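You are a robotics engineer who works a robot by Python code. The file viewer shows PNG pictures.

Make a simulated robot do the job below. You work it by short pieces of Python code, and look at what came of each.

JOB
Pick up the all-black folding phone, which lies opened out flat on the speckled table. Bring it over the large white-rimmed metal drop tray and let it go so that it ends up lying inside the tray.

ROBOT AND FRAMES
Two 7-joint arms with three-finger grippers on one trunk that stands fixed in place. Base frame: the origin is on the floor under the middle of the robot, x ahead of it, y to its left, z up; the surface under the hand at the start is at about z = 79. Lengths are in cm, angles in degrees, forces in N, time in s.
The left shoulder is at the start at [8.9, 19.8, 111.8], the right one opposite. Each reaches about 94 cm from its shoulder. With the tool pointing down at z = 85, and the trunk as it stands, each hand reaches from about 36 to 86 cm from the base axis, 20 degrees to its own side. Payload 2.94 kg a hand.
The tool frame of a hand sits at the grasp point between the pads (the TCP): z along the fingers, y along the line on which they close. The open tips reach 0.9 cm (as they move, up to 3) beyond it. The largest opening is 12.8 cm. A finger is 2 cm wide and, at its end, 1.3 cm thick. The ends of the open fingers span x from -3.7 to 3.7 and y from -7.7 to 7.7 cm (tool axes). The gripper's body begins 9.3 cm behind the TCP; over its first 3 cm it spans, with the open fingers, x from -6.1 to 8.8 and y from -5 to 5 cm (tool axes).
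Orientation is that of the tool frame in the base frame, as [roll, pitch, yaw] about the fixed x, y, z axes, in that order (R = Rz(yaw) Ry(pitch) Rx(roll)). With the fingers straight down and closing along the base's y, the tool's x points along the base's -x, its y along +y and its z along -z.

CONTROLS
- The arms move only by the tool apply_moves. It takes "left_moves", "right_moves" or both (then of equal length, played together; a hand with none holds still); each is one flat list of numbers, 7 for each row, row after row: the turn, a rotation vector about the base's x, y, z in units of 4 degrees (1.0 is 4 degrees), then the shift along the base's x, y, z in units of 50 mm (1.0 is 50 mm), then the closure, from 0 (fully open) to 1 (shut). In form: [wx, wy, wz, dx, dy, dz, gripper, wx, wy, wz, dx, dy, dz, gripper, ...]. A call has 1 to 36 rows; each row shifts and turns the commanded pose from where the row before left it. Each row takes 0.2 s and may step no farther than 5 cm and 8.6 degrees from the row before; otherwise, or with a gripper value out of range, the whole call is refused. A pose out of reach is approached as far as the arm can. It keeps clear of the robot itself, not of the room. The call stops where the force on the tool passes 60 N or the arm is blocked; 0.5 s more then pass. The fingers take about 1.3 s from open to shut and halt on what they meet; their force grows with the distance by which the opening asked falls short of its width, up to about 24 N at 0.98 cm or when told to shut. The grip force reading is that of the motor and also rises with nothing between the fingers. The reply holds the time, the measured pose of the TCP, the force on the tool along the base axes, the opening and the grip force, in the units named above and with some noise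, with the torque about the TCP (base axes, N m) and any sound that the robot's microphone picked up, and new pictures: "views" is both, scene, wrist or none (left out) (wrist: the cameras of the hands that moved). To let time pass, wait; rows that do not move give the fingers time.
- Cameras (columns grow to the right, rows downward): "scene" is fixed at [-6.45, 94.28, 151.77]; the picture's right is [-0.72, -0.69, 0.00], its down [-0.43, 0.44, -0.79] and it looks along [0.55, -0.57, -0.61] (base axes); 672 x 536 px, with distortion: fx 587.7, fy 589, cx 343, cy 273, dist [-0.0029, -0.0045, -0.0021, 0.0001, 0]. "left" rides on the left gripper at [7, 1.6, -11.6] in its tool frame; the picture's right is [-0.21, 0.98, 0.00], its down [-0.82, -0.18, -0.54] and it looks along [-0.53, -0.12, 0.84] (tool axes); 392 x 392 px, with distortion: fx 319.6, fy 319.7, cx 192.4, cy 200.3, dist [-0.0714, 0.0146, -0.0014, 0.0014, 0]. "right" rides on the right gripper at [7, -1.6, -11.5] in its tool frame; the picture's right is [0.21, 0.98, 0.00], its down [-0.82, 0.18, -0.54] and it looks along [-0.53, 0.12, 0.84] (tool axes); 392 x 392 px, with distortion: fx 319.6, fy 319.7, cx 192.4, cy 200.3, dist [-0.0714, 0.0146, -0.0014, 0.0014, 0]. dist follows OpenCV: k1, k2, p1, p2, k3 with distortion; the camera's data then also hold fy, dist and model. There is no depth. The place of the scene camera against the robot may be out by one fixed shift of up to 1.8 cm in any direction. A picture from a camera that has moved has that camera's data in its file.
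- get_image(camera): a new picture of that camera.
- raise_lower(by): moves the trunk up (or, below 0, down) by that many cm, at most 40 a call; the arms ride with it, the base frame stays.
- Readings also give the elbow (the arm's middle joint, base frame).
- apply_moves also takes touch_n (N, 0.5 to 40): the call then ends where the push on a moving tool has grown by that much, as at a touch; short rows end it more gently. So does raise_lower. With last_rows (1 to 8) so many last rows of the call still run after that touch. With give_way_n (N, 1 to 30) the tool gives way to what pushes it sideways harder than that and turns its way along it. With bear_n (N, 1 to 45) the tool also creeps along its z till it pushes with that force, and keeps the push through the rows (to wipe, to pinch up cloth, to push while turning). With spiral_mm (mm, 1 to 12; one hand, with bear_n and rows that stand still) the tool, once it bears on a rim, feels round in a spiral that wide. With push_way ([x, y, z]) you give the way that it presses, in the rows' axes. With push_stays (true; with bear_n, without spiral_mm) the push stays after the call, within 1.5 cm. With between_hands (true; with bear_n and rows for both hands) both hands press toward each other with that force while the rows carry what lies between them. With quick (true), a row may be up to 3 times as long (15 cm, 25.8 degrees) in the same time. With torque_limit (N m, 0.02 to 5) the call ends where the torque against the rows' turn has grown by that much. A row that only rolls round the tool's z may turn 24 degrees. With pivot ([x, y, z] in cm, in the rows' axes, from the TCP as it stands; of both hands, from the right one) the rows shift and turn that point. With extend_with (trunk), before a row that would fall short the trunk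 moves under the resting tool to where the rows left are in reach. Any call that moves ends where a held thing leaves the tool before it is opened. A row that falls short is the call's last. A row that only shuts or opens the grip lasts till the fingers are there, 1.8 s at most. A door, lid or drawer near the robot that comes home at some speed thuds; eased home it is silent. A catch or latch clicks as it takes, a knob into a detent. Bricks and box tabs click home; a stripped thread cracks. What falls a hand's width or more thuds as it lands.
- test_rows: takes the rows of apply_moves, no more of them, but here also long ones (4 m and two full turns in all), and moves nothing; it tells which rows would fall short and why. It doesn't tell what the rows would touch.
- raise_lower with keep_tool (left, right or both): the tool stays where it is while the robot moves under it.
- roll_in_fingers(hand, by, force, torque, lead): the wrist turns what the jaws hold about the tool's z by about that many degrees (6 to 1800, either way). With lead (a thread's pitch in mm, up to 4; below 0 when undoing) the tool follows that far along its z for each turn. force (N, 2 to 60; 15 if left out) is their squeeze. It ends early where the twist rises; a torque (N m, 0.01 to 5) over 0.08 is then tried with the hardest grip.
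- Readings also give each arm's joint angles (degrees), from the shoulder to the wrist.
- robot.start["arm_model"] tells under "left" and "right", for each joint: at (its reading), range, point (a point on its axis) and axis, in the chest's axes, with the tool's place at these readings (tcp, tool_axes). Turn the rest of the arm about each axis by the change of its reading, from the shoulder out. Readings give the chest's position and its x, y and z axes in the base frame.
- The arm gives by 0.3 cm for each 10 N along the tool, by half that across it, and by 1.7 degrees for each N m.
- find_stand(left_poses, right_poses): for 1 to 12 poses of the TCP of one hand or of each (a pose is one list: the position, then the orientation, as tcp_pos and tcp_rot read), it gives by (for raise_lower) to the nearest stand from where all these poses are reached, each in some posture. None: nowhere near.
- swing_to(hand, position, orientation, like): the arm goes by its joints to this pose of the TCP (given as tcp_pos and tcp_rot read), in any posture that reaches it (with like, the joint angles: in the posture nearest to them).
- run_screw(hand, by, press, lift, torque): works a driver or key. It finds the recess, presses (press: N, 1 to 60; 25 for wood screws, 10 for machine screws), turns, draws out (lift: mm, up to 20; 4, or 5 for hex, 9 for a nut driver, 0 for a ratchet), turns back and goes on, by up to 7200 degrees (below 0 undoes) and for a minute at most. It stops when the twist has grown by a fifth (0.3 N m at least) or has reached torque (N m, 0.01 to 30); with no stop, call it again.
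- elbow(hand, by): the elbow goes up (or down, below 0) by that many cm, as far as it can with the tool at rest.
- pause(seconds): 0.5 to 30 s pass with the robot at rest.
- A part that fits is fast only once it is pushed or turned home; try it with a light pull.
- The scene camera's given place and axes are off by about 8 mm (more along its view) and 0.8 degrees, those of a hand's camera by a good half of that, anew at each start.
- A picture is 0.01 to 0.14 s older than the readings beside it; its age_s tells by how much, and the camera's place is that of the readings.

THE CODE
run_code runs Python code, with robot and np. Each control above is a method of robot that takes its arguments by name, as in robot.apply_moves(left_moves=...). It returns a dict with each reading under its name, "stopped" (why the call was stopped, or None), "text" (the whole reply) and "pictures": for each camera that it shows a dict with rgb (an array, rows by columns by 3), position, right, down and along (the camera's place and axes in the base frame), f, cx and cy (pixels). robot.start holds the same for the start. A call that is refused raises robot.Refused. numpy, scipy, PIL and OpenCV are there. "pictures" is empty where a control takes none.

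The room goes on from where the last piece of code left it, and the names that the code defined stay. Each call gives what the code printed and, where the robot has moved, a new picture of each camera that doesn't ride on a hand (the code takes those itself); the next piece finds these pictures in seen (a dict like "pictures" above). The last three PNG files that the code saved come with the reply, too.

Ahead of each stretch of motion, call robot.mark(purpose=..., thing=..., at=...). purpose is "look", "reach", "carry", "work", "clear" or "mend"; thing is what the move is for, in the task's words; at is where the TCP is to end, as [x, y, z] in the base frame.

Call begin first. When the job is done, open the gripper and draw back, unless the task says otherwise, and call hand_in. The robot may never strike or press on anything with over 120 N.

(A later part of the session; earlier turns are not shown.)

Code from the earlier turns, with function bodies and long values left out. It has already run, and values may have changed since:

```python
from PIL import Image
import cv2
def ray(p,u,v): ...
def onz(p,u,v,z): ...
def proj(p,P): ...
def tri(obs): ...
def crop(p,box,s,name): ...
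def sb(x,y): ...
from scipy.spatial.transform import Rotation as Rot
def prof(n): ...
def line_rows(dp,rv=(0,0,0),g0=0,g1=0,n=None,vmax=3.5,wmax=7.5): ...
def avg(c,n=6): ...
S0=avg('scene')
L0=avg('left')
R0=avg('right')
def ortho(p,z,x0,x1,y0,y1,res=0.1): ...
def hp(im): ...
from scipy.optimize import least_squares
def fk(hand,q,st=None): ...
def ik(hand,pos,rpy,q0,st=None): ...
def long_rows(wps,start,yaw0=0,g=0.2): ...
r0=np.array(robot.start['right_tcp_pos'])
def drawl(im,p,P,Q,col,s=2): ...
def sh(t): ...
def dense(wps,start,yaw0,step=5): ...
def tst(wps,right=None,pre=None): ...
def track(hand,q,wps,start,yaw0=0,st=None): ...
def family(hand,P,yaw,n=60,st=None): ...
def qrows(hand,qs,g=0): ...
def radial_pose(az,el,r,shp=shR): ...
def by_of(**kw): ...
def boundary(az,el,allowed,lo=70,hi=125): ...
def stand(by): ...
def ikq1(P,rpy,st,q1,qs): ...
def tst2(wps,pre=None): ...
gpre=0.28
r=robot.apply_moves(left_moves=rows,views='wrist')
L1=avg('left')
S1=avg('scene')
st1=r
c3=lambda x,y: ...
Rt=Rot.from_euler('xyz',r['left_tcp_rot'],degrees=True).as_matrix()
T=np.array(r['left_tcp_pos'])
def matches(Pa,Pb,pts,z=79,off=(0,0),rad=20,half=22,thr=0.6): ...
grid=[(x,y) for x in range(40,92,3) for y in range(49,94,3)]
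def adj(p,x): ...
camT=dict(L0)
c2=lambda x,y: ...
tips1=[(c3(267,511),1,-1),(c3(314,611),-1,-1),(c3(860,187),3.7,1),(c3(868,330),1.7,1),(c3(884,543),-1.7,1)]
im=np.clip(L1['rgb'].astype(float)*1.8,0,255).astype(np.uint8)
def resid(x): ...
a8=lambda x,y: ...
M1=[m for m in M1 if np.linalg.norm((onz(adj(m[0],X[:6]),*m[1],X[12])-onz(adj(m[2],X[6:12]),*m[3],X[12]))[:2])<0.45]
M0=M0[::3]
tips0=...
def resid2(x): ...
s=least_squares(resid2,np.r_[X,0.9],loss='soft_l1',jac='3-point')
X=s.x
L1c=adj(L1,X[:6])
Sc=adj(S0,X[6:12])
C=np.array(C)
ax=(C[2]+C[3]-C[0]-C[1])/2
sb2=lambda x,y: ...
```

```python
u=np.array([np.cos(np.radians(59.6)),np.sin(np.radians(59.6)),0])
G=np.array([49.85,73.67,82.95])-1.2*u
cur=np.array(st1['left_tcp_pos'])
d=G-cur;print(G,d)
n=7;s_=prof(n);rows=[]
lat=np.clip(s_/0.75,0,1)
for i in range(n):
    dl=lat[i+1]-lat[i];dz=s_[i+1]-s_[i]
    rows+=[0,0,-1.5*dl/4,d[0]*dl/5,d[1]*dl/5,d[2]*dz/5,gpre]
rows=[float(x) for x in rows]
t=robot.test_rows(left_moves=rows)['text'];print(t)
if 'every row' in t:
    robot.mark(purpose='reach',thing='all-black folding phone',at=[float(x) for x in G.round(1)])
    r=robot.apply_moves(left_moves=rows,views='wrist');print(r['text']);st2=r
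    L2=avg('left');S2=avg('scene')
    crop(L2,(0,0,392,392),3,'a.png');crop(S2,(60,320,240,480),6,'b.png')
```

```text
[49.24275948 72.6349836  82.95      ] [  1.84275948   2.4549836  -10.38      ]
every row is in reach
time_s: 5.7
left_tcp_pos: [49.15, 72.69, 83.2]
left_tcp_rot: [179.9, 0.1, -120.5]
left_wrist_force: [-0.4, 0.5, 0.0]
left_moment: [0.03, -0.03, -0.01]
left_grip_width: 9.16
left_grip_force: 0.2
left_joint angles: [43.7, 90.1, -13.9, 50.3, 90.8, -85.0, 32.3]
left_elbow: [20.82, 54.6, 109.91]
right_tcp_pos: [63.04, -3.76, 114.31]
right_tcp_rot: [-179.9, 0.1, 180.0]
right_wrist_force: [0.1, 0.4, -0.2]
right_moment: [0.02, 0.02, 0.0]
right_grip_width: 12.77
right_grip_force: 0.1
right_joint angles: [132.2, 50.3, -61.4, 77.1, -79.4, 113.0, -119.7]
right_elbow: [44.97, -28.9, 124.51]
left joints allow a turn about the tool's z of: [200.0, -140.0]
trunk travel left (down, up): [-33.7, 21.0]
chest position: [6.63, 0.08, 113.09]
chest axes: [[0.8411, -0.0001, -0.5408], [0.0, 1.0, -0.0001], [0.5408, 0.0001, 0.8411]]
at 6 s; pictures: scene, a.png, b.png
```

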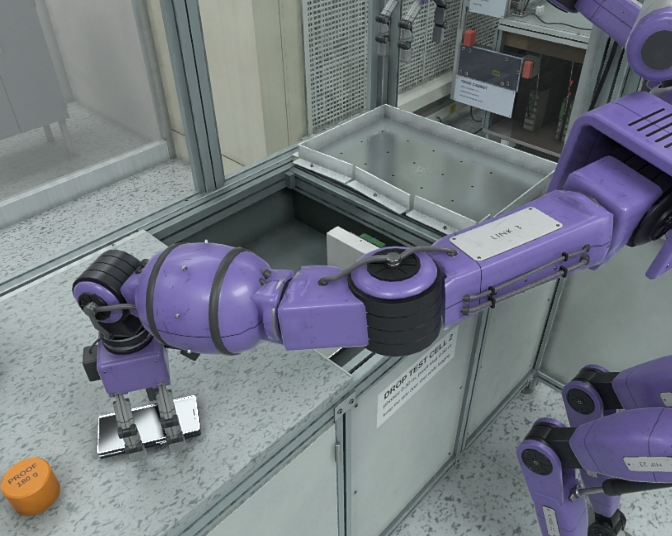

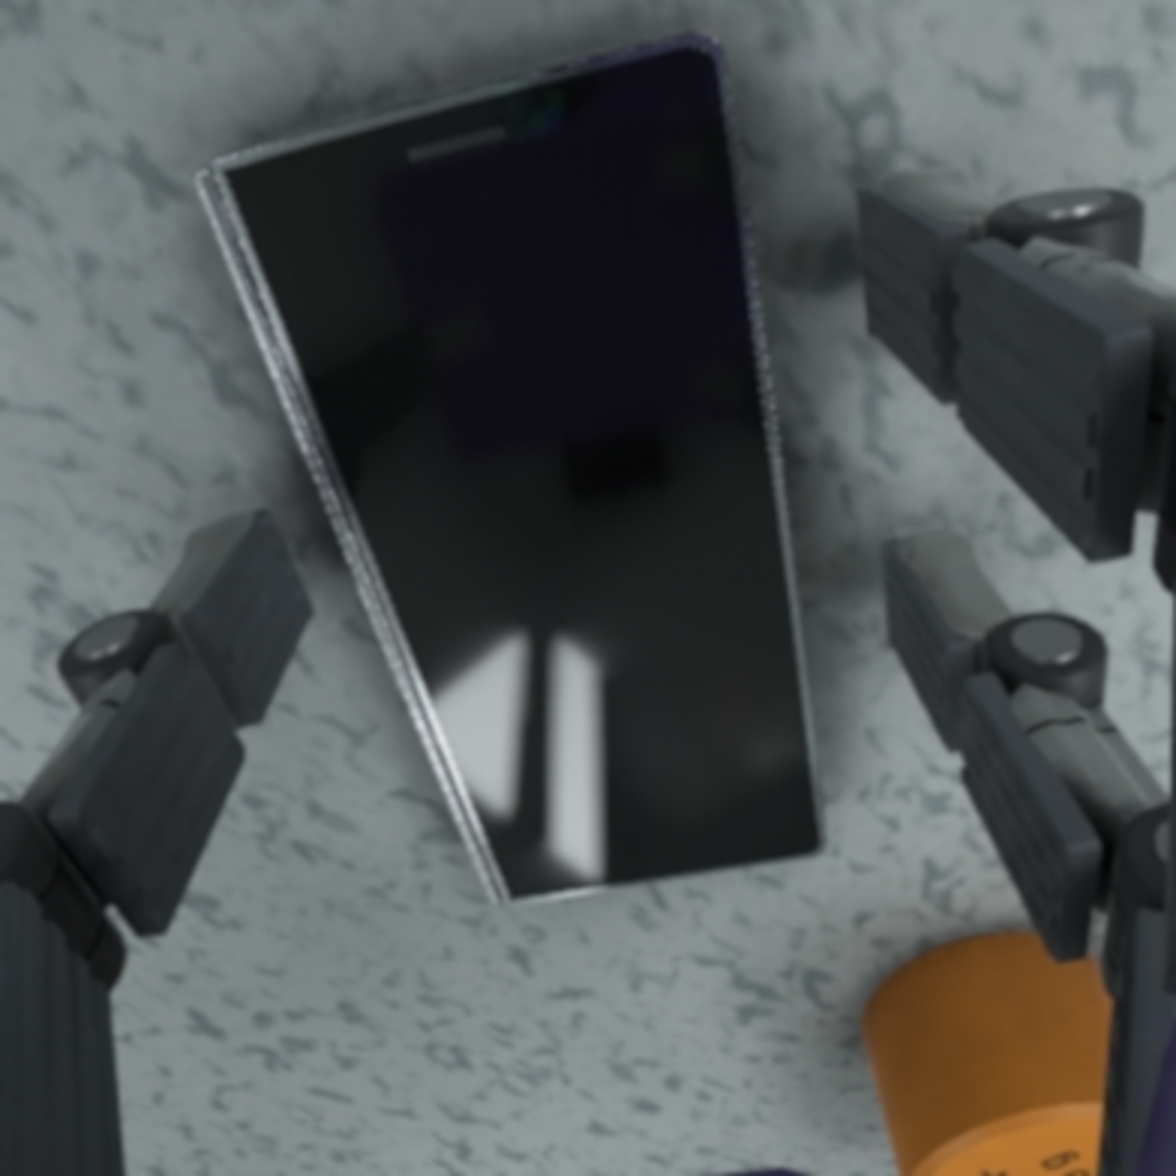

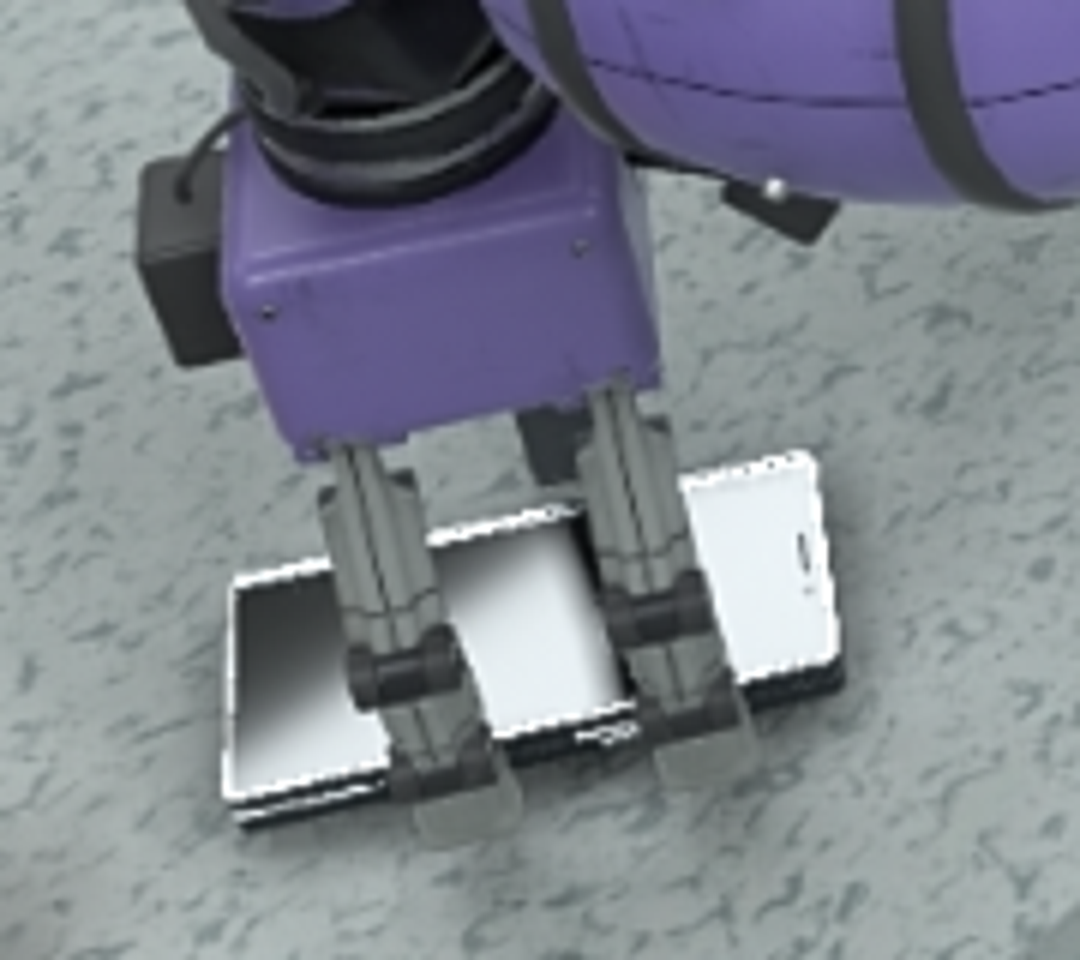

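```python
g2=[(x,y) for x in np.arange(40,70,1.5) for y in np.arange(60,94,1.5)]
def err(m): return np.linalg.norm((onz(adj(m[0],X[:6]),*m[1],X[12])-onz(adj(m[2],X[:6]),*m[3],X[12]))[:2])
M2=[m for m in matches(L2,L1,g2,z=80.5,rad=10,half=12,thr=.85) if err(m)<0.6]
print(len(M2),[tuple(map(float,m[4])) for m in M2][:30])
def resid3(x):
    o=[]
    for Pa,ua,Pb,ub,_ in M2: o+=list((onz(adj(Pa,x[:6]),*ua,x[12])-onz(adj(Pb,x[:6]),*ub,x[12]))[:2]/0.12)
    return np.r_[resid2(x),o]
s=least_squares(resid3,X,loss='soft_l1',jac='3-point');X3=s.x
print(X3.round(2),'\n',np.sqrt(np.diag(np.linalg.inv(s.jac.T@s.jac))).round(2),np.std(s.fun[-2*len(M2):]))
L1c=adj(L1,X3[:6]);L2c=adj(L2,X3[:6]);Sc=adj(S0,X3[6:12])
Rt=Rot.from_euler('xyz',st2['left_tcp_rot'],degrees=True).as_matrix();T=np.array(st2['left_tcp_pos'])
for c1_,c2_ in [((535,231),(456,145)),((738,668),(822,851)),((534,709),(508,903)),((402,238),(212,163))]:
    P,e=tri([(L1c,*c3(*c1_)),(L2c,*c3(*c2_))]);print(P,e,(Rt.T@(P-T)).round(2))
print(tri([(L2c,*c3(456,145)),(Sc,*a8(912,257))]))
for uv in [(196,178),(498,903),(722,45),(822,851)]:
    print((Rt.T@(onz(L2c,*c3(*uv),X3[12]+1.0)-T)).round(2))
print(L2['position'],L1['position'])
```

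```text
85 [(49.0, 67.5, 0.0, 0.6), (49.0, 69.0, -0.2, 0.3), (49.0, 78.0, -0.2, -0.3), (49.0, 81.0, 0.1, 0.0), (50.5, 67.5, -0.1, 0.5), (50.5, 69.0, -0.4, 0.1), (50.5, 79.5, 0.1, 0.1), (50.5, 81.0, -0.2, -0.5), (50.5, 82.5, -0.2, -0.5), (50.5, 84.0, -0.1, 0.0), (50.5, 85.5, -0.1, 0.0), (50.5, 87.0, -0.1, 0.0), (52.0, 67.5, -0.2, 0.4), (52.0, 81.0, -0.2, -0.5), (52.0, 82.5, -0.2, -0.5), (52.0, 84.0, -0.1, 0.0), (52.0, 85.5, -0.1, 0.0), (52.0, 87.0, -0.1, 0.0), (52.0, 88.5, -0.1, 0.0), (53.5, 72.0, -0.2, 0.3), (53.5, 79.5, -0.1, -0.5), (53.5, 81.0, -0.3, -0.5), (53.5, 82.5, -0.1, 0.0), (53.5, 84.0, -0.1, 0.0), (53.5, 85.5, -0.1, 0.0), (53.5, 87.0, -0.1, 0.0), (53.5, 88.5, -0.2, -0.1), (55.0, 81.0, -0.3, -0.5), (55.0, 82.5, -0.1, 0.0), (55.0, 84.0, -0.1, 0.0)]
[ 0.26  0.06  0.64  0.17 -0.7   0.53  1.03  0.21  0.66 -0.59  0.95  0.94 80.2   2.38  4.73  0.85] 
 [0.04 0.09 0.17 0.13 0.09 0.13 0.38 0.28 0.26 0.13 0.22 0.11 0.18 0.18 0.06 0.14] 1.112636366531602
[46.3  67.77 82.31] [0.0, 0.0] [ 5.69 -0.04  0.88]
[50.4  80.74 81.7 ] [0.01, 0.01] [-7.57  3.01  1.52]
[56.33 78.2  81.03] [0.01, 0.01] [-8.39 -3.39  2.18]
[48.61 65.87 82.05] [0.05, 0.05] [ 6.15 -3.    1.13]
(array([46.42, 67.79, 81.64]), [0.02, 0.02])
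[ 6.04 -3.58  1.98]
[-8.14 -3.54  2.  ]
[5.94 3.23 1.99]
[-8.12  3.07  2.02]
[44.18 67.27 94.78] [ 42.5   64.85 104.94]
at 6 s; pictures: none, as the robot has not moved
```

```python
v=np.array([-u[1],u[0],0]);pc=np.array([49.9,73.7,0])
def free(m):
    d=np.array([m[4][0],m[4][1],0])-pc
    return (abs(d@u)>9.2 or abs(d@v)>5.5) and abs(m[4][2]+.1)<0.25 and abs(m[4][3])<0.25
M2=[m for m in M2 if free(m)];print(len(M2),[tuple(map(float,m[4])) for m in M2][-20:])
s=least_squares(resid3,X,loss='soft_l1',jac='3-point');X3=s.x
print(X3.round(2),'\n',np.sqrt(np.diag(np.linalg.inv(s.jac.T@s.jac))).round(2),np.std(s.fun[-2*len(M2):]))
L2c=adj(L2,X3[:6]);Sc=adj(S0,X3[6:12]);S2c=adj(S2,X3[6:12])
print('speaker',tri([(L2c,*c3(456,145)),(Sc,*a8(912,257))]))
b6=lambda x,y:(60+(x-2.5)/6,320+(y-2.5)/6)
print('thumb tip',tri([(L2c,*c3(314,611)),(S2c,*b6(537,486))]))
```

```text
67 [(62.5, 81.0, -0.2, 0.0), (62.5, 82.5, -0.2, 0.0), (62.5, 84.0, -0.2, 0.0), (62.5, 85.5, -0.2, 0.0), (64.0, 76.5, -0.2, 0.1), (64.0, 78.0, -0.2, 0.1), (64.0, 79.5, -0.2, 0.1), (64.0, 81.0, -0.2, 0.1), (64.0, 82.5, -0.2, 0.0), (64.0, 84.0, -0.2, 0.0), (65.5, 76.5, -0.2, 0.1), (65.5, 78.0, -0.2, 0.1), (65.5, 79.5, -0.2, 0.1), (65.5, 81.0, -0.2, 0.1), (65.5, 82.5, -0.2, 0.0), (67.0, 76.5, -0.2, 0.0), (67.0, 78.0, -0.2, 0.1), (67.0, 79.5, -0.2, 0.1), (67.0, 81.0, -0.2, 0.0), (68.5, 79.5, -0.2, 0.0)]
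[ 0.24  0.08  0.67  0.24 -0.66  0.53  0.99  0.24  0.73 -0.6   0.96  0.93 80.17  2.37  4.71  0.85] 
 [0.04 0.09 0.17 0.14 0.1  0.13 0.39 0.28 0.27 0.13 0.23 0.11 0.18 0.18 0.06 0.14] 0.33014619774450515
speaker (array([46.43, 67.79, 81.58]), [0.01, 0.01])
thumb tip (array([53.4 , 70.92, 81.14]), [0.02, 0.02])
at 6 s; pictures: none, as the robot has not moved
```

```python
gc=0.7
robot.mark(purpose='reach',thing='all-black folding phone',at=[49.2,72.6,83.1])
r=robot.apply_moves(left_moves=[0,0,0,0.02,-0.012,-0.03,0.42, 0,0,0,0,0,0,gc, 0,0,0,0,0,0,gc],views='wrist');print(r['text']);st3=r
L3=avg('left');S3=avg('scene')
crop(L3,(0,0,392,392),3,'a.png');crop(S3,(60,320,240,480),6,'b.png')
```

```text
time_s: 6.8
left_tcp_pos: [49.18, 72.48, 83.18]
left_tcp_rot: [179.9, 0.1, -120.5]
left_wrist_force: [-0.5, -0.1, -0.3]
left_mean force: [0.6, -0.59, 0.65]
left_moment: [0.1, -0.1, -0.03]
left_grip_width: 6.8
left_grip_force: 23.8
left_joint angles: [43.7, 89.9, -13.9, 50.5, 90.7, -84.9, 32.5]
left_elbow: [20.73, 54.24, 109.95]
right_tcp_pos: [63.02, -3.78, 114.32]
right_tcp_rot: [-179.9, 0.1, 180.0]
right_wrist_force: [-0.1, -0.1, -0.5]
right_mean force: [-0.22, 0.03, 0.19]
right_moment: [-0.01, -0.01, -0.03]
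right_grip_width: 12.77
right_grip_force: 0.1
right_joint angles: [132.2, 50.3, -61.4, 77.1, -79.4, 113.0, -119.7]
right_elbow: [44.97, -28.9, 124.51]
left joints allow a turn about the tool's z of: [200.0, -140.0]
trunk travel left (down, up): [-33.7, 21.0]
chest position: [6.61, 0.06, 113.09]
chest axes: [[0.8412, 0.0, -0.5407], [0.0, 1.0, 0.0001], [0.5407, -0.0001, 0.8412]]
at 7 s; pictures: scene, a.png, b.png
```

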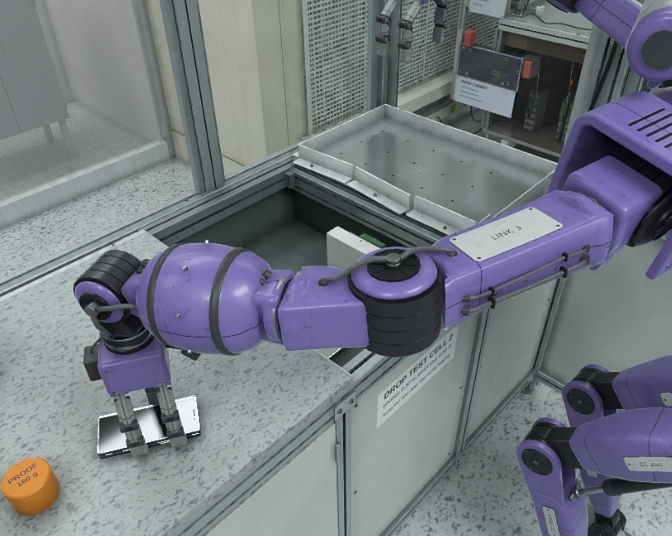

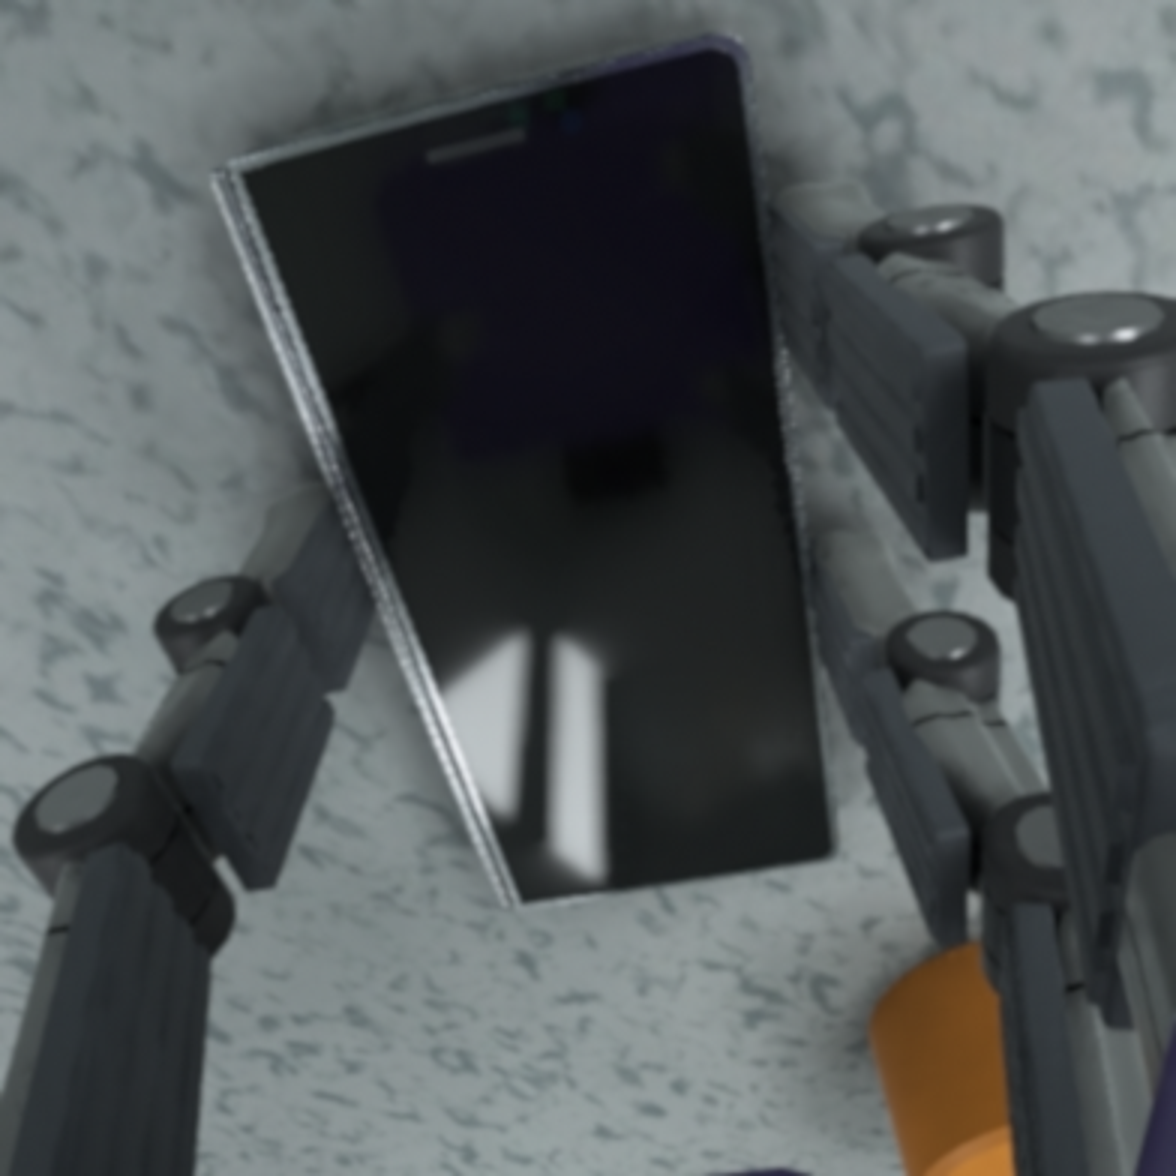

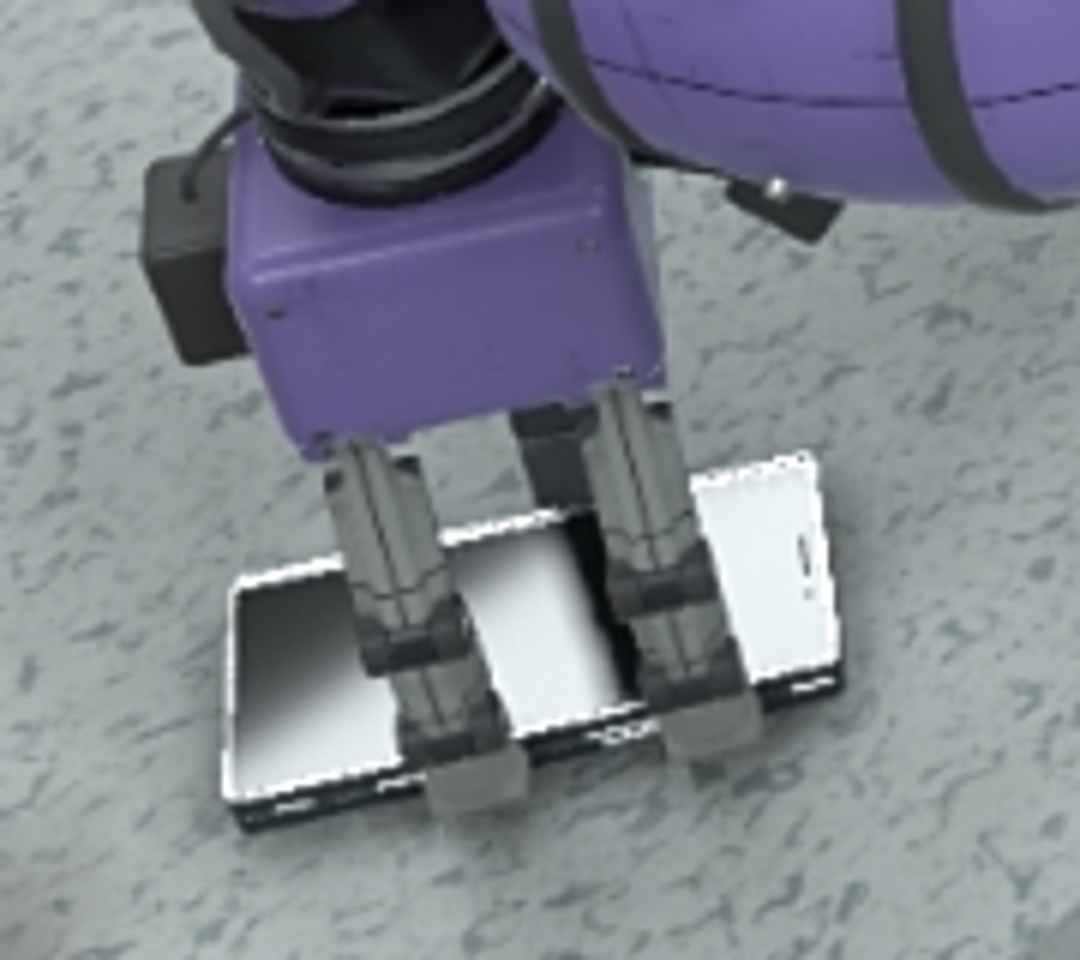

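```python
for P in [(56,25,70),(48,14,70),(56,35.9,82),(48,21.9,82),(59,49,84.5),(55,40.3,90),(57.5,52,90)]:
    print(P,ikq1(np.array(P),[180,0,200],stand(0),0,np.array([55,60,-20,100,60,-100,50.])))
cur=np.array(st3['left_tcp_pos']);qc=np.array(st3['left_joint angles'])
for Mid in [(46,54,88),(48,52,88),(48,58,88)]:
    o=track('left',qc,[(cur-1*u+[0,0,3],59.5),(Mid,40)],cur,59.5);q=o[-1][1];print(Mid,q)
    for by in np.arange(2,21,2): q,e=ik('left',np.array(Mid,float),[180,0,220],q,stand(by))
    print('  raised',q,e)
    o=track('left',q,[((53,-11,89),-20)],Mid,40,st=stand(20));print([tuple(a[1][[0,1,5]].tolist()) for a in o[::3]],o[-1][1])
    print(sh(robot.test_rows(left_moves=long_rows([(cur-1*u+[0,0,3],59.5),(Mid,40)],cur,59.5,gc))['text']))
```

```text
(56, 25, 70) (array([  50.1,   31. ,    0. ,  100.8,   30.8, -115. ,   39.3]), np.float64(0.01))
(48, 14, 70) (array([  48. ,   33.6,  -18.8,  116.3,   37.6, -115. ,   64.8]), np.float64(0.01))
(56, 35.9, 82) (array([  51.9,   58.4,    0. ,  102.2,   60.3, -113.9,   45.2]), np.float64(0.01))
(48, 21.9, 82) (array([  54.2,   56.9,  -13.9,  124.6,   66.2, -115. ,   74.4]), np.float64(0.02))
(59, 49, 84.5) (array([  54.2,   69.6,    0. ,   82.1,   65.4, -106.5,   27.1]), np.float64(0.02))
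(55, 40.3, 90) (array([  53.1,   73.6,    0. ,  101.4,   75.7, -111.7,   46. ]), np.float64(0.02))
(57.5, 52, 90) (array([  53.9,   78.1,    0. ,   81.3,   73.5, -107. ,   25.9]), np.float64(0.02))
(46, 54, 88) [ -1.6  93.1  31.   97.7  92.4 -86.3  48.9]
  raised [ 18.7  66.8 -24.9  76.2  70.5 -78.3  41.9] 0.0
[(18.9, 66.4, -79.0), (20.9, 63.8, -81.4), (24.4, 59.8, -84.6), (28.7, 54.4, -87.9), (33.5, 48.0, -90.9), (38.5, 40.8, -93.1), (43.5, 32.9, -94.3), (48.6, 24.5, -94.3), (53.9, 15.4, -92.8)] [ 57.7   8.9 -57.3  68.4  51.6 -91.1  41.2]
every row is in reach
(48, 52, 88) [  3.5  97.9  23.   97.5  95.5 -82.6  51.6]
  raised [ 23.1  65.8 -29.2  75.4  70.6 -78.2  44.3] 0.0
[(23.3, 65.3, -78.9), (25.1, 62.6, -81.3), (28.4, 58.4, -84.3), (32.5, 52.9, -87.4), (37.1, 46.3, -90.2), (41.7, 38.9, -92.1), (46.5, 30.8, -93.1), (51.4, 22.1, -92.8), (56.6, 12.8, -91.1)] [ 58.4   9.4 -58.7  68.4  53.  -90.3  41.8]
every row is in reach
(48, 58, 88) [  3.8  97.3  22.3  87.6  96.1 -83.3  41.4]
  raised [ 24.4  65.1 -26.6  64.   71.5 -78.   33.3] 0.0
[(23.7, 65.1, -78.5), (23.7, 63.8, -80.4), (25.7, 60.7, -83.0), (29.0, 56.2, -86.1), (33.1, 50.3, -89.2), (37.7, 43.5, -91.8), (42.4, 35.8, -93.5), (47.2, 27.6, -94.0), (52.3, 18.7, -93.3), (57.7, 8.9, -91.1)] [ 57.7   8.9 -57.4  68.4  51.6 -91.1  41.2]
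every row is in reach
at 7 s; pictures: scene
```

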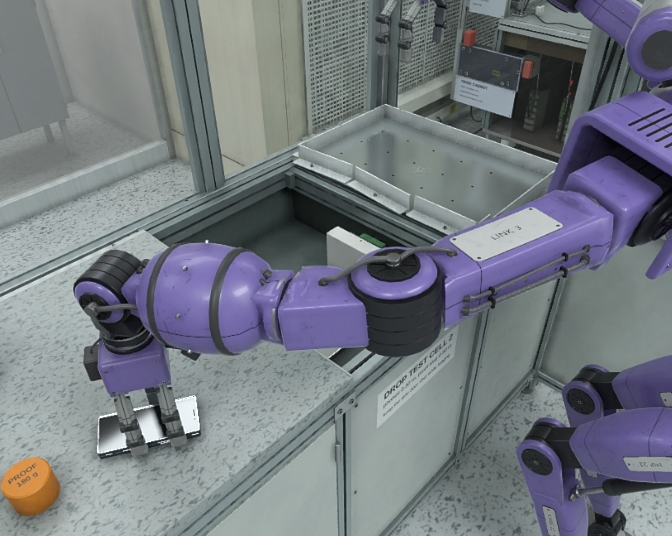

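```python
def bez_rows(ctrl,dyaw,g0,g1,n,yaw_from=0.0,yaw_to=1.0):
    from math import comb
    ctrl=np.array(ctrl,float);k=len(ctrl)-1;t=np.linspace(0,1,400)
    B=sum(comb(k,i)*((1-t)**(k-i)*t**i)[:,None]*ctrl[i] for i in range(k+1))
    a=np.r_[0,np.cumsum(np.linalg.norm(np.diff(B,axis=0),axis=1))];a/=a[-1]
    s=prof(n);P=np.array([np.interp(s,a,B[:,j]) for j in range(3)]).T
    y=dyaw*np.clip((s-yaw_from)/(yaw_to-yaw_from),0,1);rows=[]
    for i in range(n): rows+=[0,0,(y[i+1]-y[i])/4,*((P[i+1]-P[i])/5),g0+(g1-g0)*s[i+1]]
    return [float(x) for x in rows],P
Mid=np.array([48,54,89.])
rows,P=bez_rows([cur,cur+[0,-0.5,5.5],Mid+[0,10,0],Mid],-19.5,gc,gc,11,yaw_from=0.15)
print(P.round(1))
t=robot.test_rows(left_moves=rows)['text'];print(t)
if 'every row' in t:
    robot.mark(purpose='carry',thing='all-black folding phone',at=[52,-11,82])
    r=robot.apply_moves(left_moves=rows,views='wrist');print(r['text']);st4=r
    L4=avg('left');crop(L4,(0,0,392,392),3,'a.png')
    print('supply top',tri([(Sc,328,233),(R0,264,138)]))
```

```text
[[49.2 72.5 83.2]
 [49.2 72.3 84. ]
 [49.1 71.9 85.1]
 [49.  70.8 86.4]
 [48.8 68.7 87.6]
 [48.5 66.  88.3]
 [48.3 63.  88.7]
 [48.1 60.1 88.9]
 [48.1 57.7 89. ]
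 [48.  56.  89. ]
 [48.  54.8 89. ]
 [48.  54.  89. ]]
every row is in reach
time_s: 9.5
left_tcp_pos: [47.75, 54.04, 88.92]
left_tcp_rot: [179.9, 0.2, -140.0]
left_wrist_force: [-0.4, 0.7, -3.2]
left_moment: [-0.03, 0.0, -0.01]
left_grip_width: 6.8
left_grip_force: 24.3
left_joint angles: [1.1, 98.1, 26.3, 94.5, 96.1, -83.9, 48.3]
left_elbow: [14.31, 55.62, 115.72]
right_tcp_pos: [63.02, -3.77, 114.32]
right_tcp_rot: [-179.9, 0.1, 180.0]
right_wrist_force: [-0.9, 0.4, 0.8]
right_moment: [-0.01, 0.0, -0.01]
right_grip_width: 12.77
right_grip_force: 0.1
right_joint angles: [132.3, 50.3, -61.3, 77.0, -79.4, 113.1, -119.7]
right_elbow: [44.97, -28.9, 124.51]
left joints allow a turn about the tool's z of: [220.0, -120.0]
trunk travel left (down, up): [-33.7, 21.0]
chest position: [6.63, 0.08, 113.04]
chest axes: [[0.8409, -0.0001, -0.5412], [0.0, 1.0, -0.0001], [0.5412, 0.0, 0.8409]]
supply top (array([73.64, 11.56, 72.29]), [0.54, 0.54])
at 9 s; pictures: scene, a.png
```

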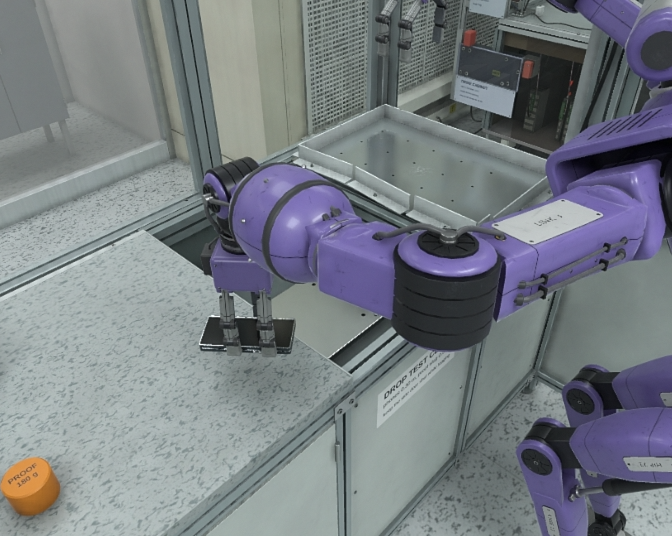

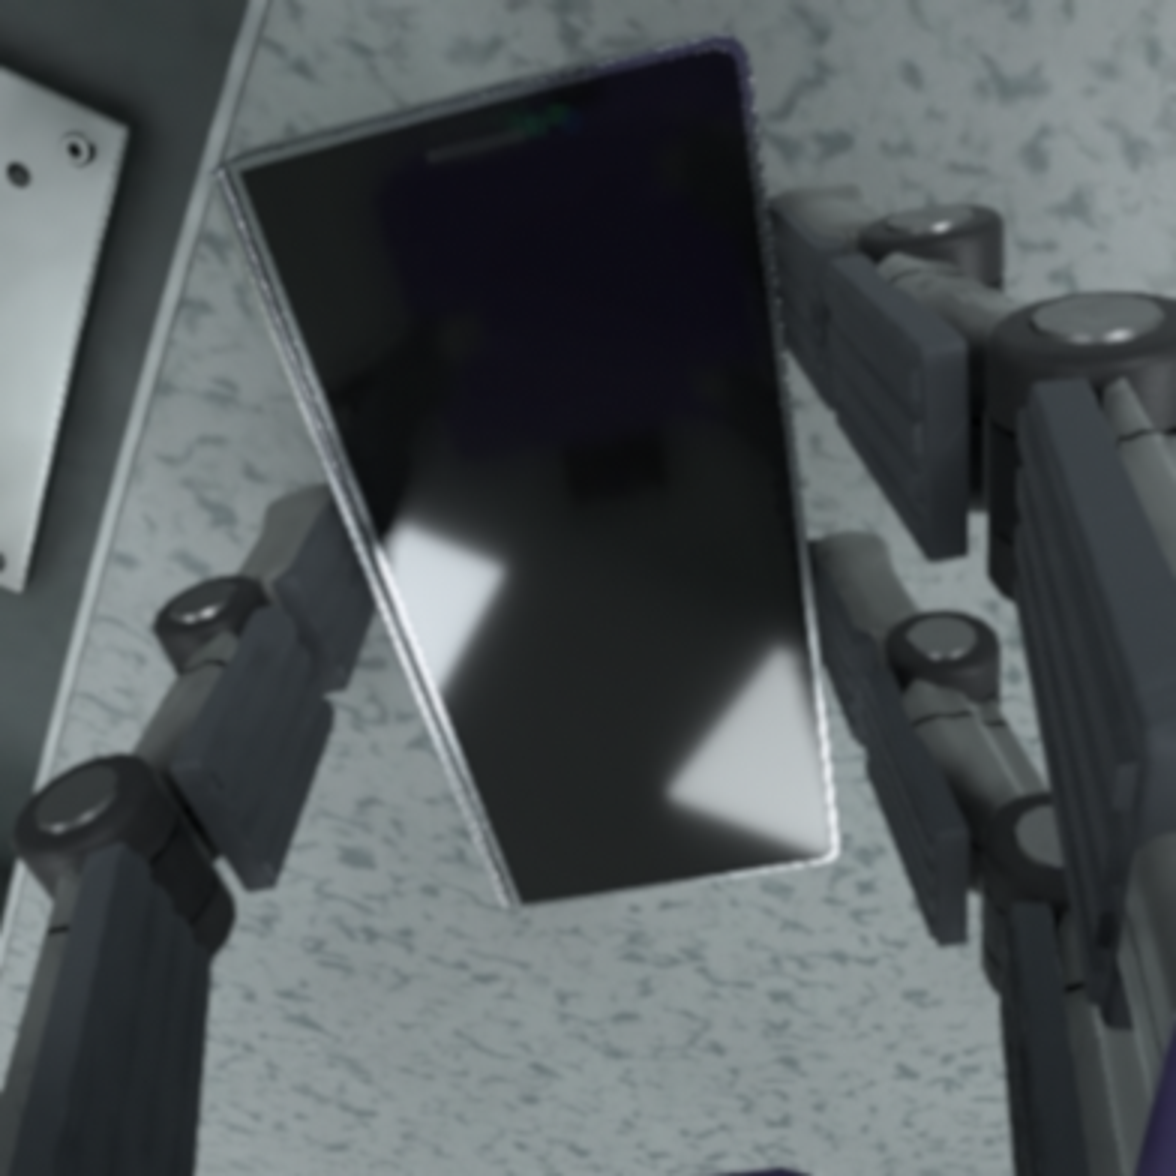

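```python
q=np.array(st4['right_joint angles'])
for by in np.arange(3,22,3):
    q,e=ik('right',r0+[0,0,by],[180,0,180],q,stand(by));print(by,q,e,fk('right',q,stand(by))[2][[3,5]].round(1).tolist())
p,_,pts=fk('right',np.array(st4['right_joint angles']),stand(21));print('if it swung with the chest',p.round(1),pts[[3,5]].round(1))
```

```text
3 [ 128.2   48.9  -62.7   74.9  -79.1  111.7 -121.5] 0.0 [[44.2, -28.6, 128.1], [63.0, -3.8, 141.1]]
6 [ 124.3   47.2  -64.    72.3  -78.8  110.5 -123.6] 0.0 [[43.2, -28.1, 131.8], [63.0, -3.8, 144.1]]
9 [ 120.4   45.3  -65.4   69.5  -78.6  109.4 -125.7] 0.0 [[42.1, -27.6, 135.4], [63.0, -3.8, 147.1]]
12 [ 116.5   43.1  -66.7   66.5  -78.3  108.4 -127.9] 0.0 [[41.1, -26.9, 138.9], [63.0, -3.7, 150.1]]
15 [ 112.7   40.8  -68.    63.2  -78.   107.6 -130.2] 0.0 [[40.1, -26.1, 142.4], [63.0, -3.8, 153.2]]
18 [ 108.8   38.2  -69.4   59.6  -77.8  106.8 -132.6] 0.0 [[39.1, -25.2, 145.8], [63.1, -3.8, 156.1]]
21 [ 105.    35.4  -70.7   55.7  -77.6  106.2 -135.2] 0.0 [[38.1, -24.2, 149.1], [63.0, -3.8, 159.1]]
if it swung with the chest [ 46.7  -3.8 165.7] [[ 26.2 -28.9 164.5]
 [ 33.8  -3.8 185.7]]
at 9 s; pictures: none, as the robot has not moved
```

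```python
robot.mark(purpose='carry',thing='all-black folding phone',at=[52,-11,82])
r=robot.raise_lower(by=20.5,keep_tool='left');print(r['text']);st5=r
cur=np.array(r['left_tcp_pos'])
for T in [(50,-9),(51,-10),(52,-11),(53,-12),(54,-13),(56,-14)]:
    W=dense([([*T,88.5],-15)],cur,40)+[(np.array([*T,81.0]),-15)]
    print(T,len(W),sh(robot.test_rows(left_moves=long_rows(W,cur,40,gc))['text']))
R5=avg('right');crop(R5,(0,0,392,392),3,'a.png')
```

```text
time_s: 16.1
left_tcp_pos: [47.8, 54.08, 88.87]
left_tcp_rot: [179.8, 0.1, -140.1]
left_wrist_force: [0.4, 0.1, -2.6]
left_moment: [-0.05, 0.06, 0.0]
left_grip_width: 6.8
left_grip_force: 23.6
left_joint angles: [32.9, 69.5, -33.7, 70.4, 76.0, -75.3, 41.4]
left_elbow: [15.67, 51.64, 122.0]
right_tcp_pos: [63.03, -3.85, 134.78]
right_tcp_rot: [180.0, 0.2, 180.0]
right_wrist_force: [0.6, 1.8, 0.6]
right_moment: [-0.01, 0.0, 0.02]
right_grip_width: 12.77
right_grip_force: 0.1
right_joint angles: [111.3, 35.6, -64.4, 52.6, -84.1, 109.7, -136.5]
right_elbow: [38.13, -23.42, 146.74]
trunk travel left (down, up): [-54.2, 0.5]
chest position: [-0.99, 0.0, 133.72]
chest axes: [[0.9885, 0.0, -0.1511], [0.0, 1.0, -0.0001], [0.1511, 0.0001, 0.9885]]
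(50, -9) 14 every row is in reach
(51, -10) 14 every row is in reach
(52, -11) 15 every row is in reach
(53, -12) 15 left hand FS: row 14, 15 (row 14: the arm would meet the robot's body; short by 2.4 cm and 2.0 degrees; another posture of the arm reaches the last pose)
(54, -13) 15 left hand FS: row 14, 15 (row 14: the arm would meet the robot's body; short by 4.9 cm and 4.0 degrees; another posture of the arm reaches the last pose)
(56, -14) 15 left hand FS: row 13, 14, 15 (row 13: the arm would meet the robot's body; short by 4.9 cm and 4.0 degrees; another posture of the arm reaches the last pose)
at 16 s; pictures: scene, a.png
```

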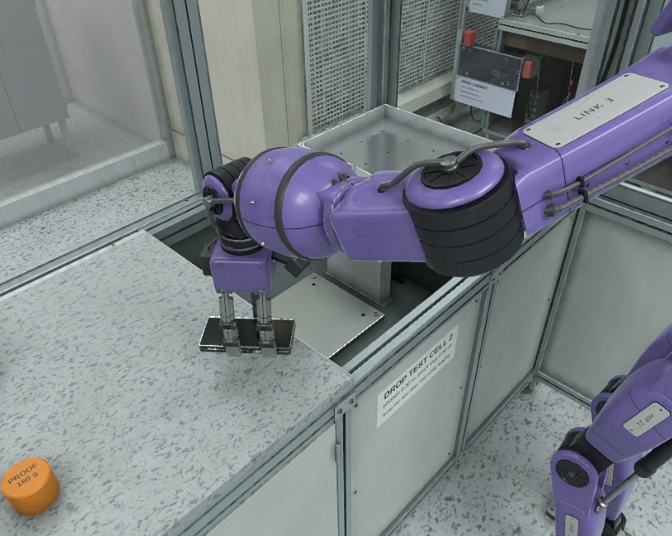

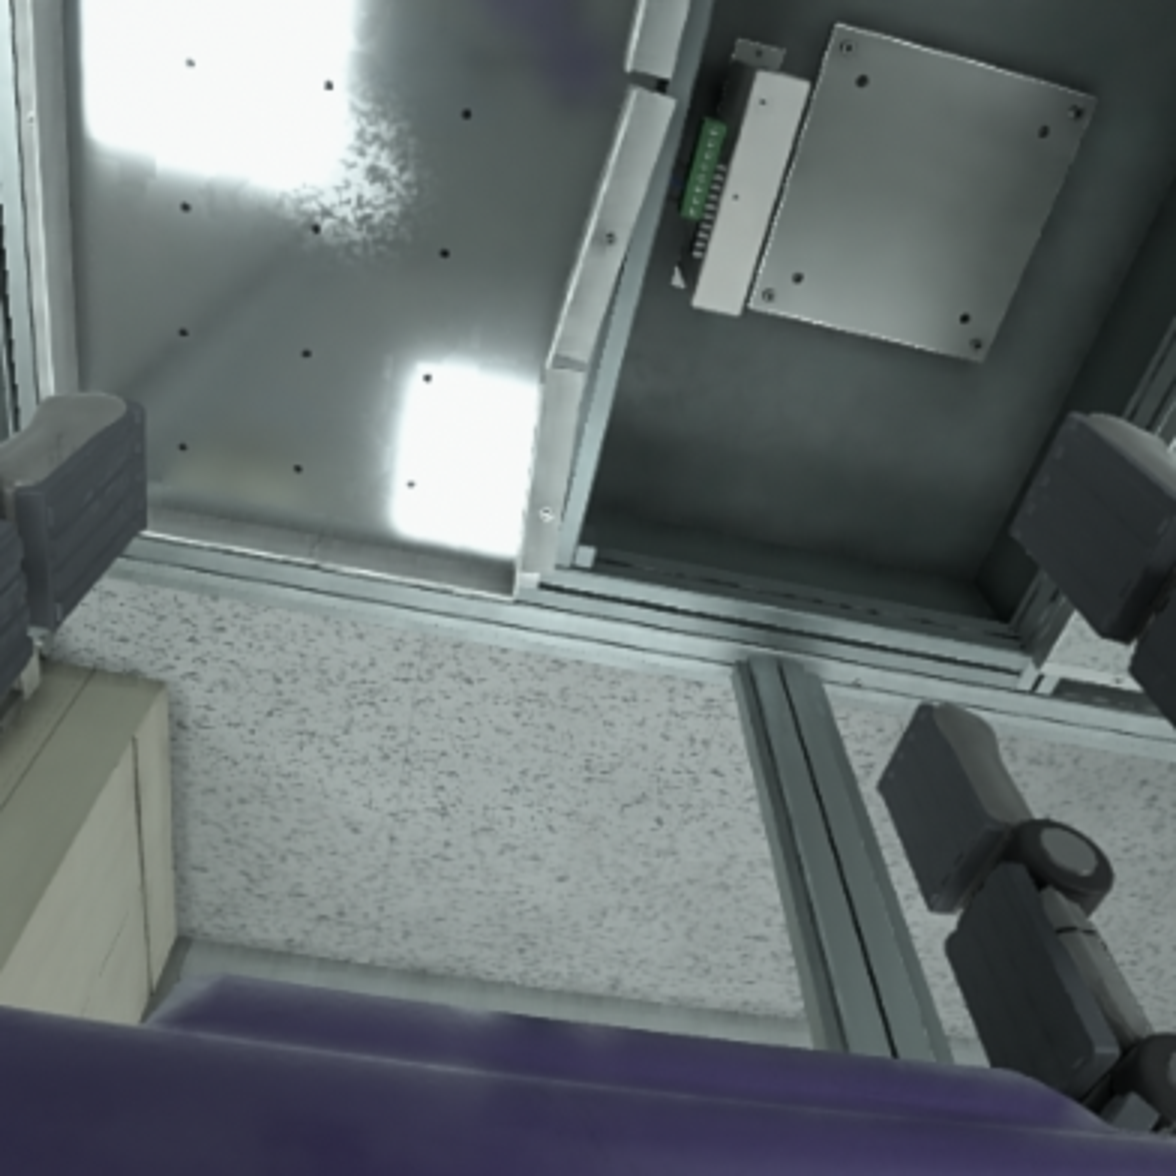

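```python
HR0=[(25,63),(154,83),(283,108),(31,192),(149,211),(266,233),(146,318),(254,338),(145,410),(242,423)]
HR5=[(190,63),(329,85),(466,114),(185,207),(316,229),(444,253),(306,353),(427,378),(298,468),(411,484)]
HS=[sb(507,407),sb(413,471),sb(308,540),sb(368,353),sb(271,414),sb(166,477),sb2(538,361),sb2(428,420),sb2(407,307),sb2(306,367)]
def resid4(x):
    o=[];a=adj(R0,x[16:22]);b=adj(R5,x[16:22]);c=adj(S0,x[6:12])
    for h0,h5,hs in zip(HR0,HR5,HS):
        P0=onz(a,*c2(*h0),x[22]);o+=list((P0-onz(b,*c3(*h5),x[22]))[:2]/.12)+list((P0-onz(c,*hs,x[22]))[:2]/.2)
    return np.r_[resid3(x[:16]),x[16:22]/.4,o]
s=least_squares(resid4,np.r_[X3,np.zeros(6),79],loss='soft_l1',jac='3-point');X4=s.x
print(X4.round(2),'\n',np.sqrt(np.diag(np.linalg.inv(s.jac.T@s.jac))).round(2),np.std(s.fun[-40:]))
Sc=adj(S0,X4[6:12]);R0c=adj(R0,X4[16:22]);R5c=adj(R5,X4[16:22])
Pr,e=tri([(Sc,*sb2(95,324)),(R0c,166,258.5),(R5c,*c3(514,597))]);print('far-left rim',Pr,e)
Pg,e=tri([(Sc,*sb(275,580)),(R0c,217,34),(R5c,*c3(626,70))]);print('gap',Pg,e)
for h in [(583,714),(648,672),(668,688),(960,460),(130,122)]: print(onz(Sc,*sb(*h),Pg[2]).round(1))
crop(S2,(380,120,580,250),6,'a.png')
```

```text
[ 0.23  0.06  0.63  0.17 -0.6   0.47  1.46  0.19  0.82 -0.63  0.68  0.97 80.19  2.39  4.74  0.86 -0.13 -1.3  -0.36 -0.61  0.37  0.24 78.84] 
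 [0.04 0.09 0.16 0.14 0.09 0.13 0.36 0.27 0.25 0.12 0.21 0.1  0.18 0.18 0.06 0.14 0.39 0.24 0.35 0.15 0.22 0.27 0.35] 0.42467786024956483
far-left rim [95.77 -1.23 82.72] [0.06, 0.04, 0.07]
gap [58.27 -1.42 82.51] [0.2, 0.13, 0.07]
[42.4 -1.4 82.5]
[42.1 -6.  82.5]
[40.8 -5.5 82.5]
[ 40.9 -31.9  82.5]
[ 95.8 -36.6  82.5]
at 16 s; pictures: a.png
```

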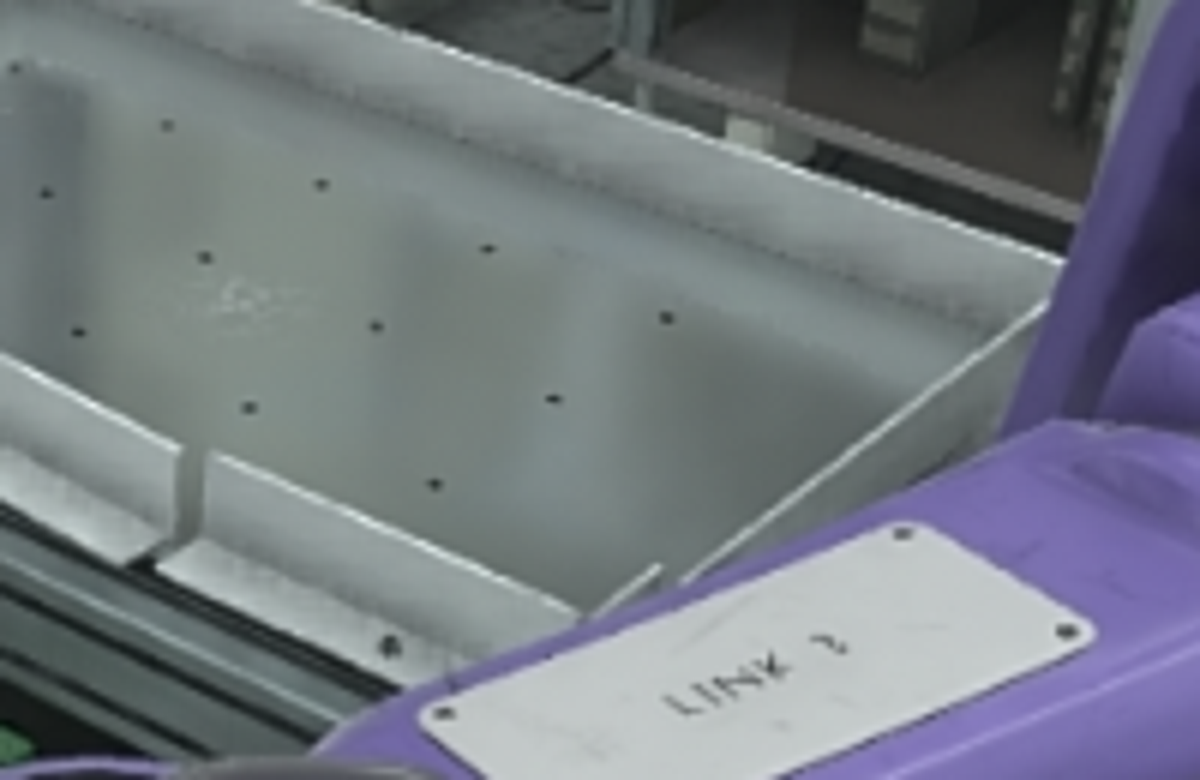

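```python
Tp=np.array([51.5,-11,87.3])
rows,P=bez_rows([cur,cur+[1,-25,0],Tp+[0,4,2.8],Tp],-44,gc,gc,24)
print(P[-9:].round(1),np.linalg.norm(np.diff(P,axis=0),axis=1).max())
t=robot.test_rows(left_moves=rows+[0,0,0,0,0,-1.3,gc]+[0,0,0,0,0,2.0,gc])['text'];print(t)
if 'every row' in t:
    robot.mark(purpose='carry',thing='all-black folding phone',at=[51.5,-11,81.9])
    r=robot.apply_moves(left_moves=rows,views='wrist');print(r['text']);st6=r
    L6=avg('left');crop(L6,(0,0,392,392),3,'a.png')
    S6=avg('scene');crop(S6,(360,40,600,260),5,'b.png')
```

```text
[[ 50.6   5.2  89. ]
 [ 50.8   1.8  88.9]
 [ 51.   -1.1  88.8]
 [ 51.1  -3.6  88.7]
 [ 51.2  -5.7  88.5]
 [ 51.3  -7.4  88.3]
 [ 51.4  -8.8  88. ]
 [ 51.5 -10.   87.7]
 [ 51.5 -11.   87.3]] 4.339557442856447
left hand would fall short: row 26 (row 26: the arm would meet the robot's body; short by 2.5 cm and 0.0 degrees; another posture of the arm reaches the last pose; with extend_with the robot looks for a place from which the rows are in reach)
at 16 s; pictures: scene
```

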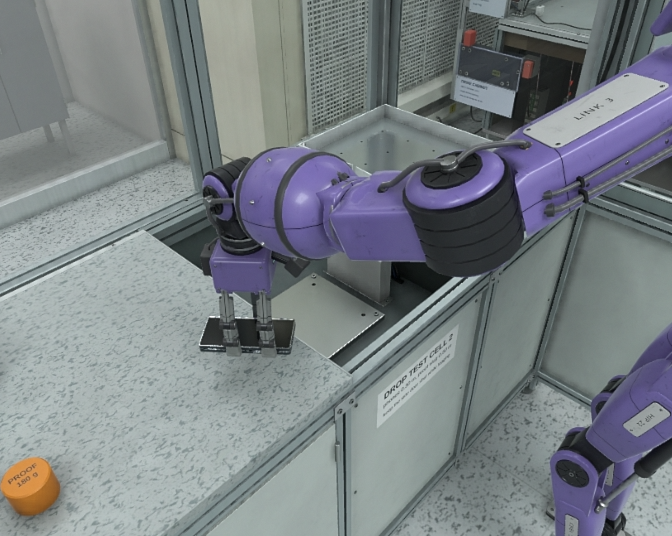

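```python
Tp=np.array([51.3,-10.7,87.3])
rows,P=bez_rows([cur,cur+[1,-25,0],Tp+[0,4,2.8],Tp],-44,gc,gc,24)
t=robot.test_rows(left_moves=rows+[0,0,0,0,0,-1.3,gc]+[0,0,0,0,0,1.1,gc]+[0,0,0,-.8,1.6,1.4,gc])['text'];print(t)
if 'every row' in t:
    robot.mark(purpose='carry',thing='all-black folding phone',at=[51.3,-10.7,81.9])
    r=robot.apply_moves(left_moves=rows,views='wrist');print(r['text']);st6=r
    L6=avg('left');crop(L6,(0,0,392,392),3,'a.png')
    S6=avg('scene');crop(S6,(360,40,600,260),5,'b.png')
```

```text
every row is in reach
time_s: 22.9
left_tcp_pos: [51.61, -10.71, 87.54]
left_tcp_rot: [-180.0, 0.0, 176.2]
left_wrist_force: [0.1, -0.5, -2.2]
left_moment: [0.01, 0.04, -0.01]
left_grip_width: 6.8
left_grip_force: 23.9
left_joint angles: [47.3, -10.1, -19.0, 66.4, 7.0, -102.9, 32.1]
left_elbow: [24.34, 8.69, 107.03]
right_tcp_pos: [63.0, -3.71, 134.78]
right_tcp_rot: [179.9, 0.3, -179.9]
right_wrist_force: [0.2, 0.6, -0.7]
right_moment: [0.0, 0.0, 0.03]
right_grip_width: 12.77
right_grip_force: 0.0
right_joint angles: [110.8, 35.2, -64.5, 52.0, -84.2, 109.5, -137.0]
right_elbow: [37.99, -22.86, 146.76]
left joints allow a turn about the tool's z of: [0.0, -60.0]
trunk travel left (down, up): [-54.2, 0.5]
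chest position: [-1.15, -0.05, 133.81]
chest axes: [[0.99, 0.0, -0.1411], [0.0, 1.0, 0.0002], [0.1411, -0.0002, 0.99]]
at 23 s; pictures: scene, a.png, b.png
```

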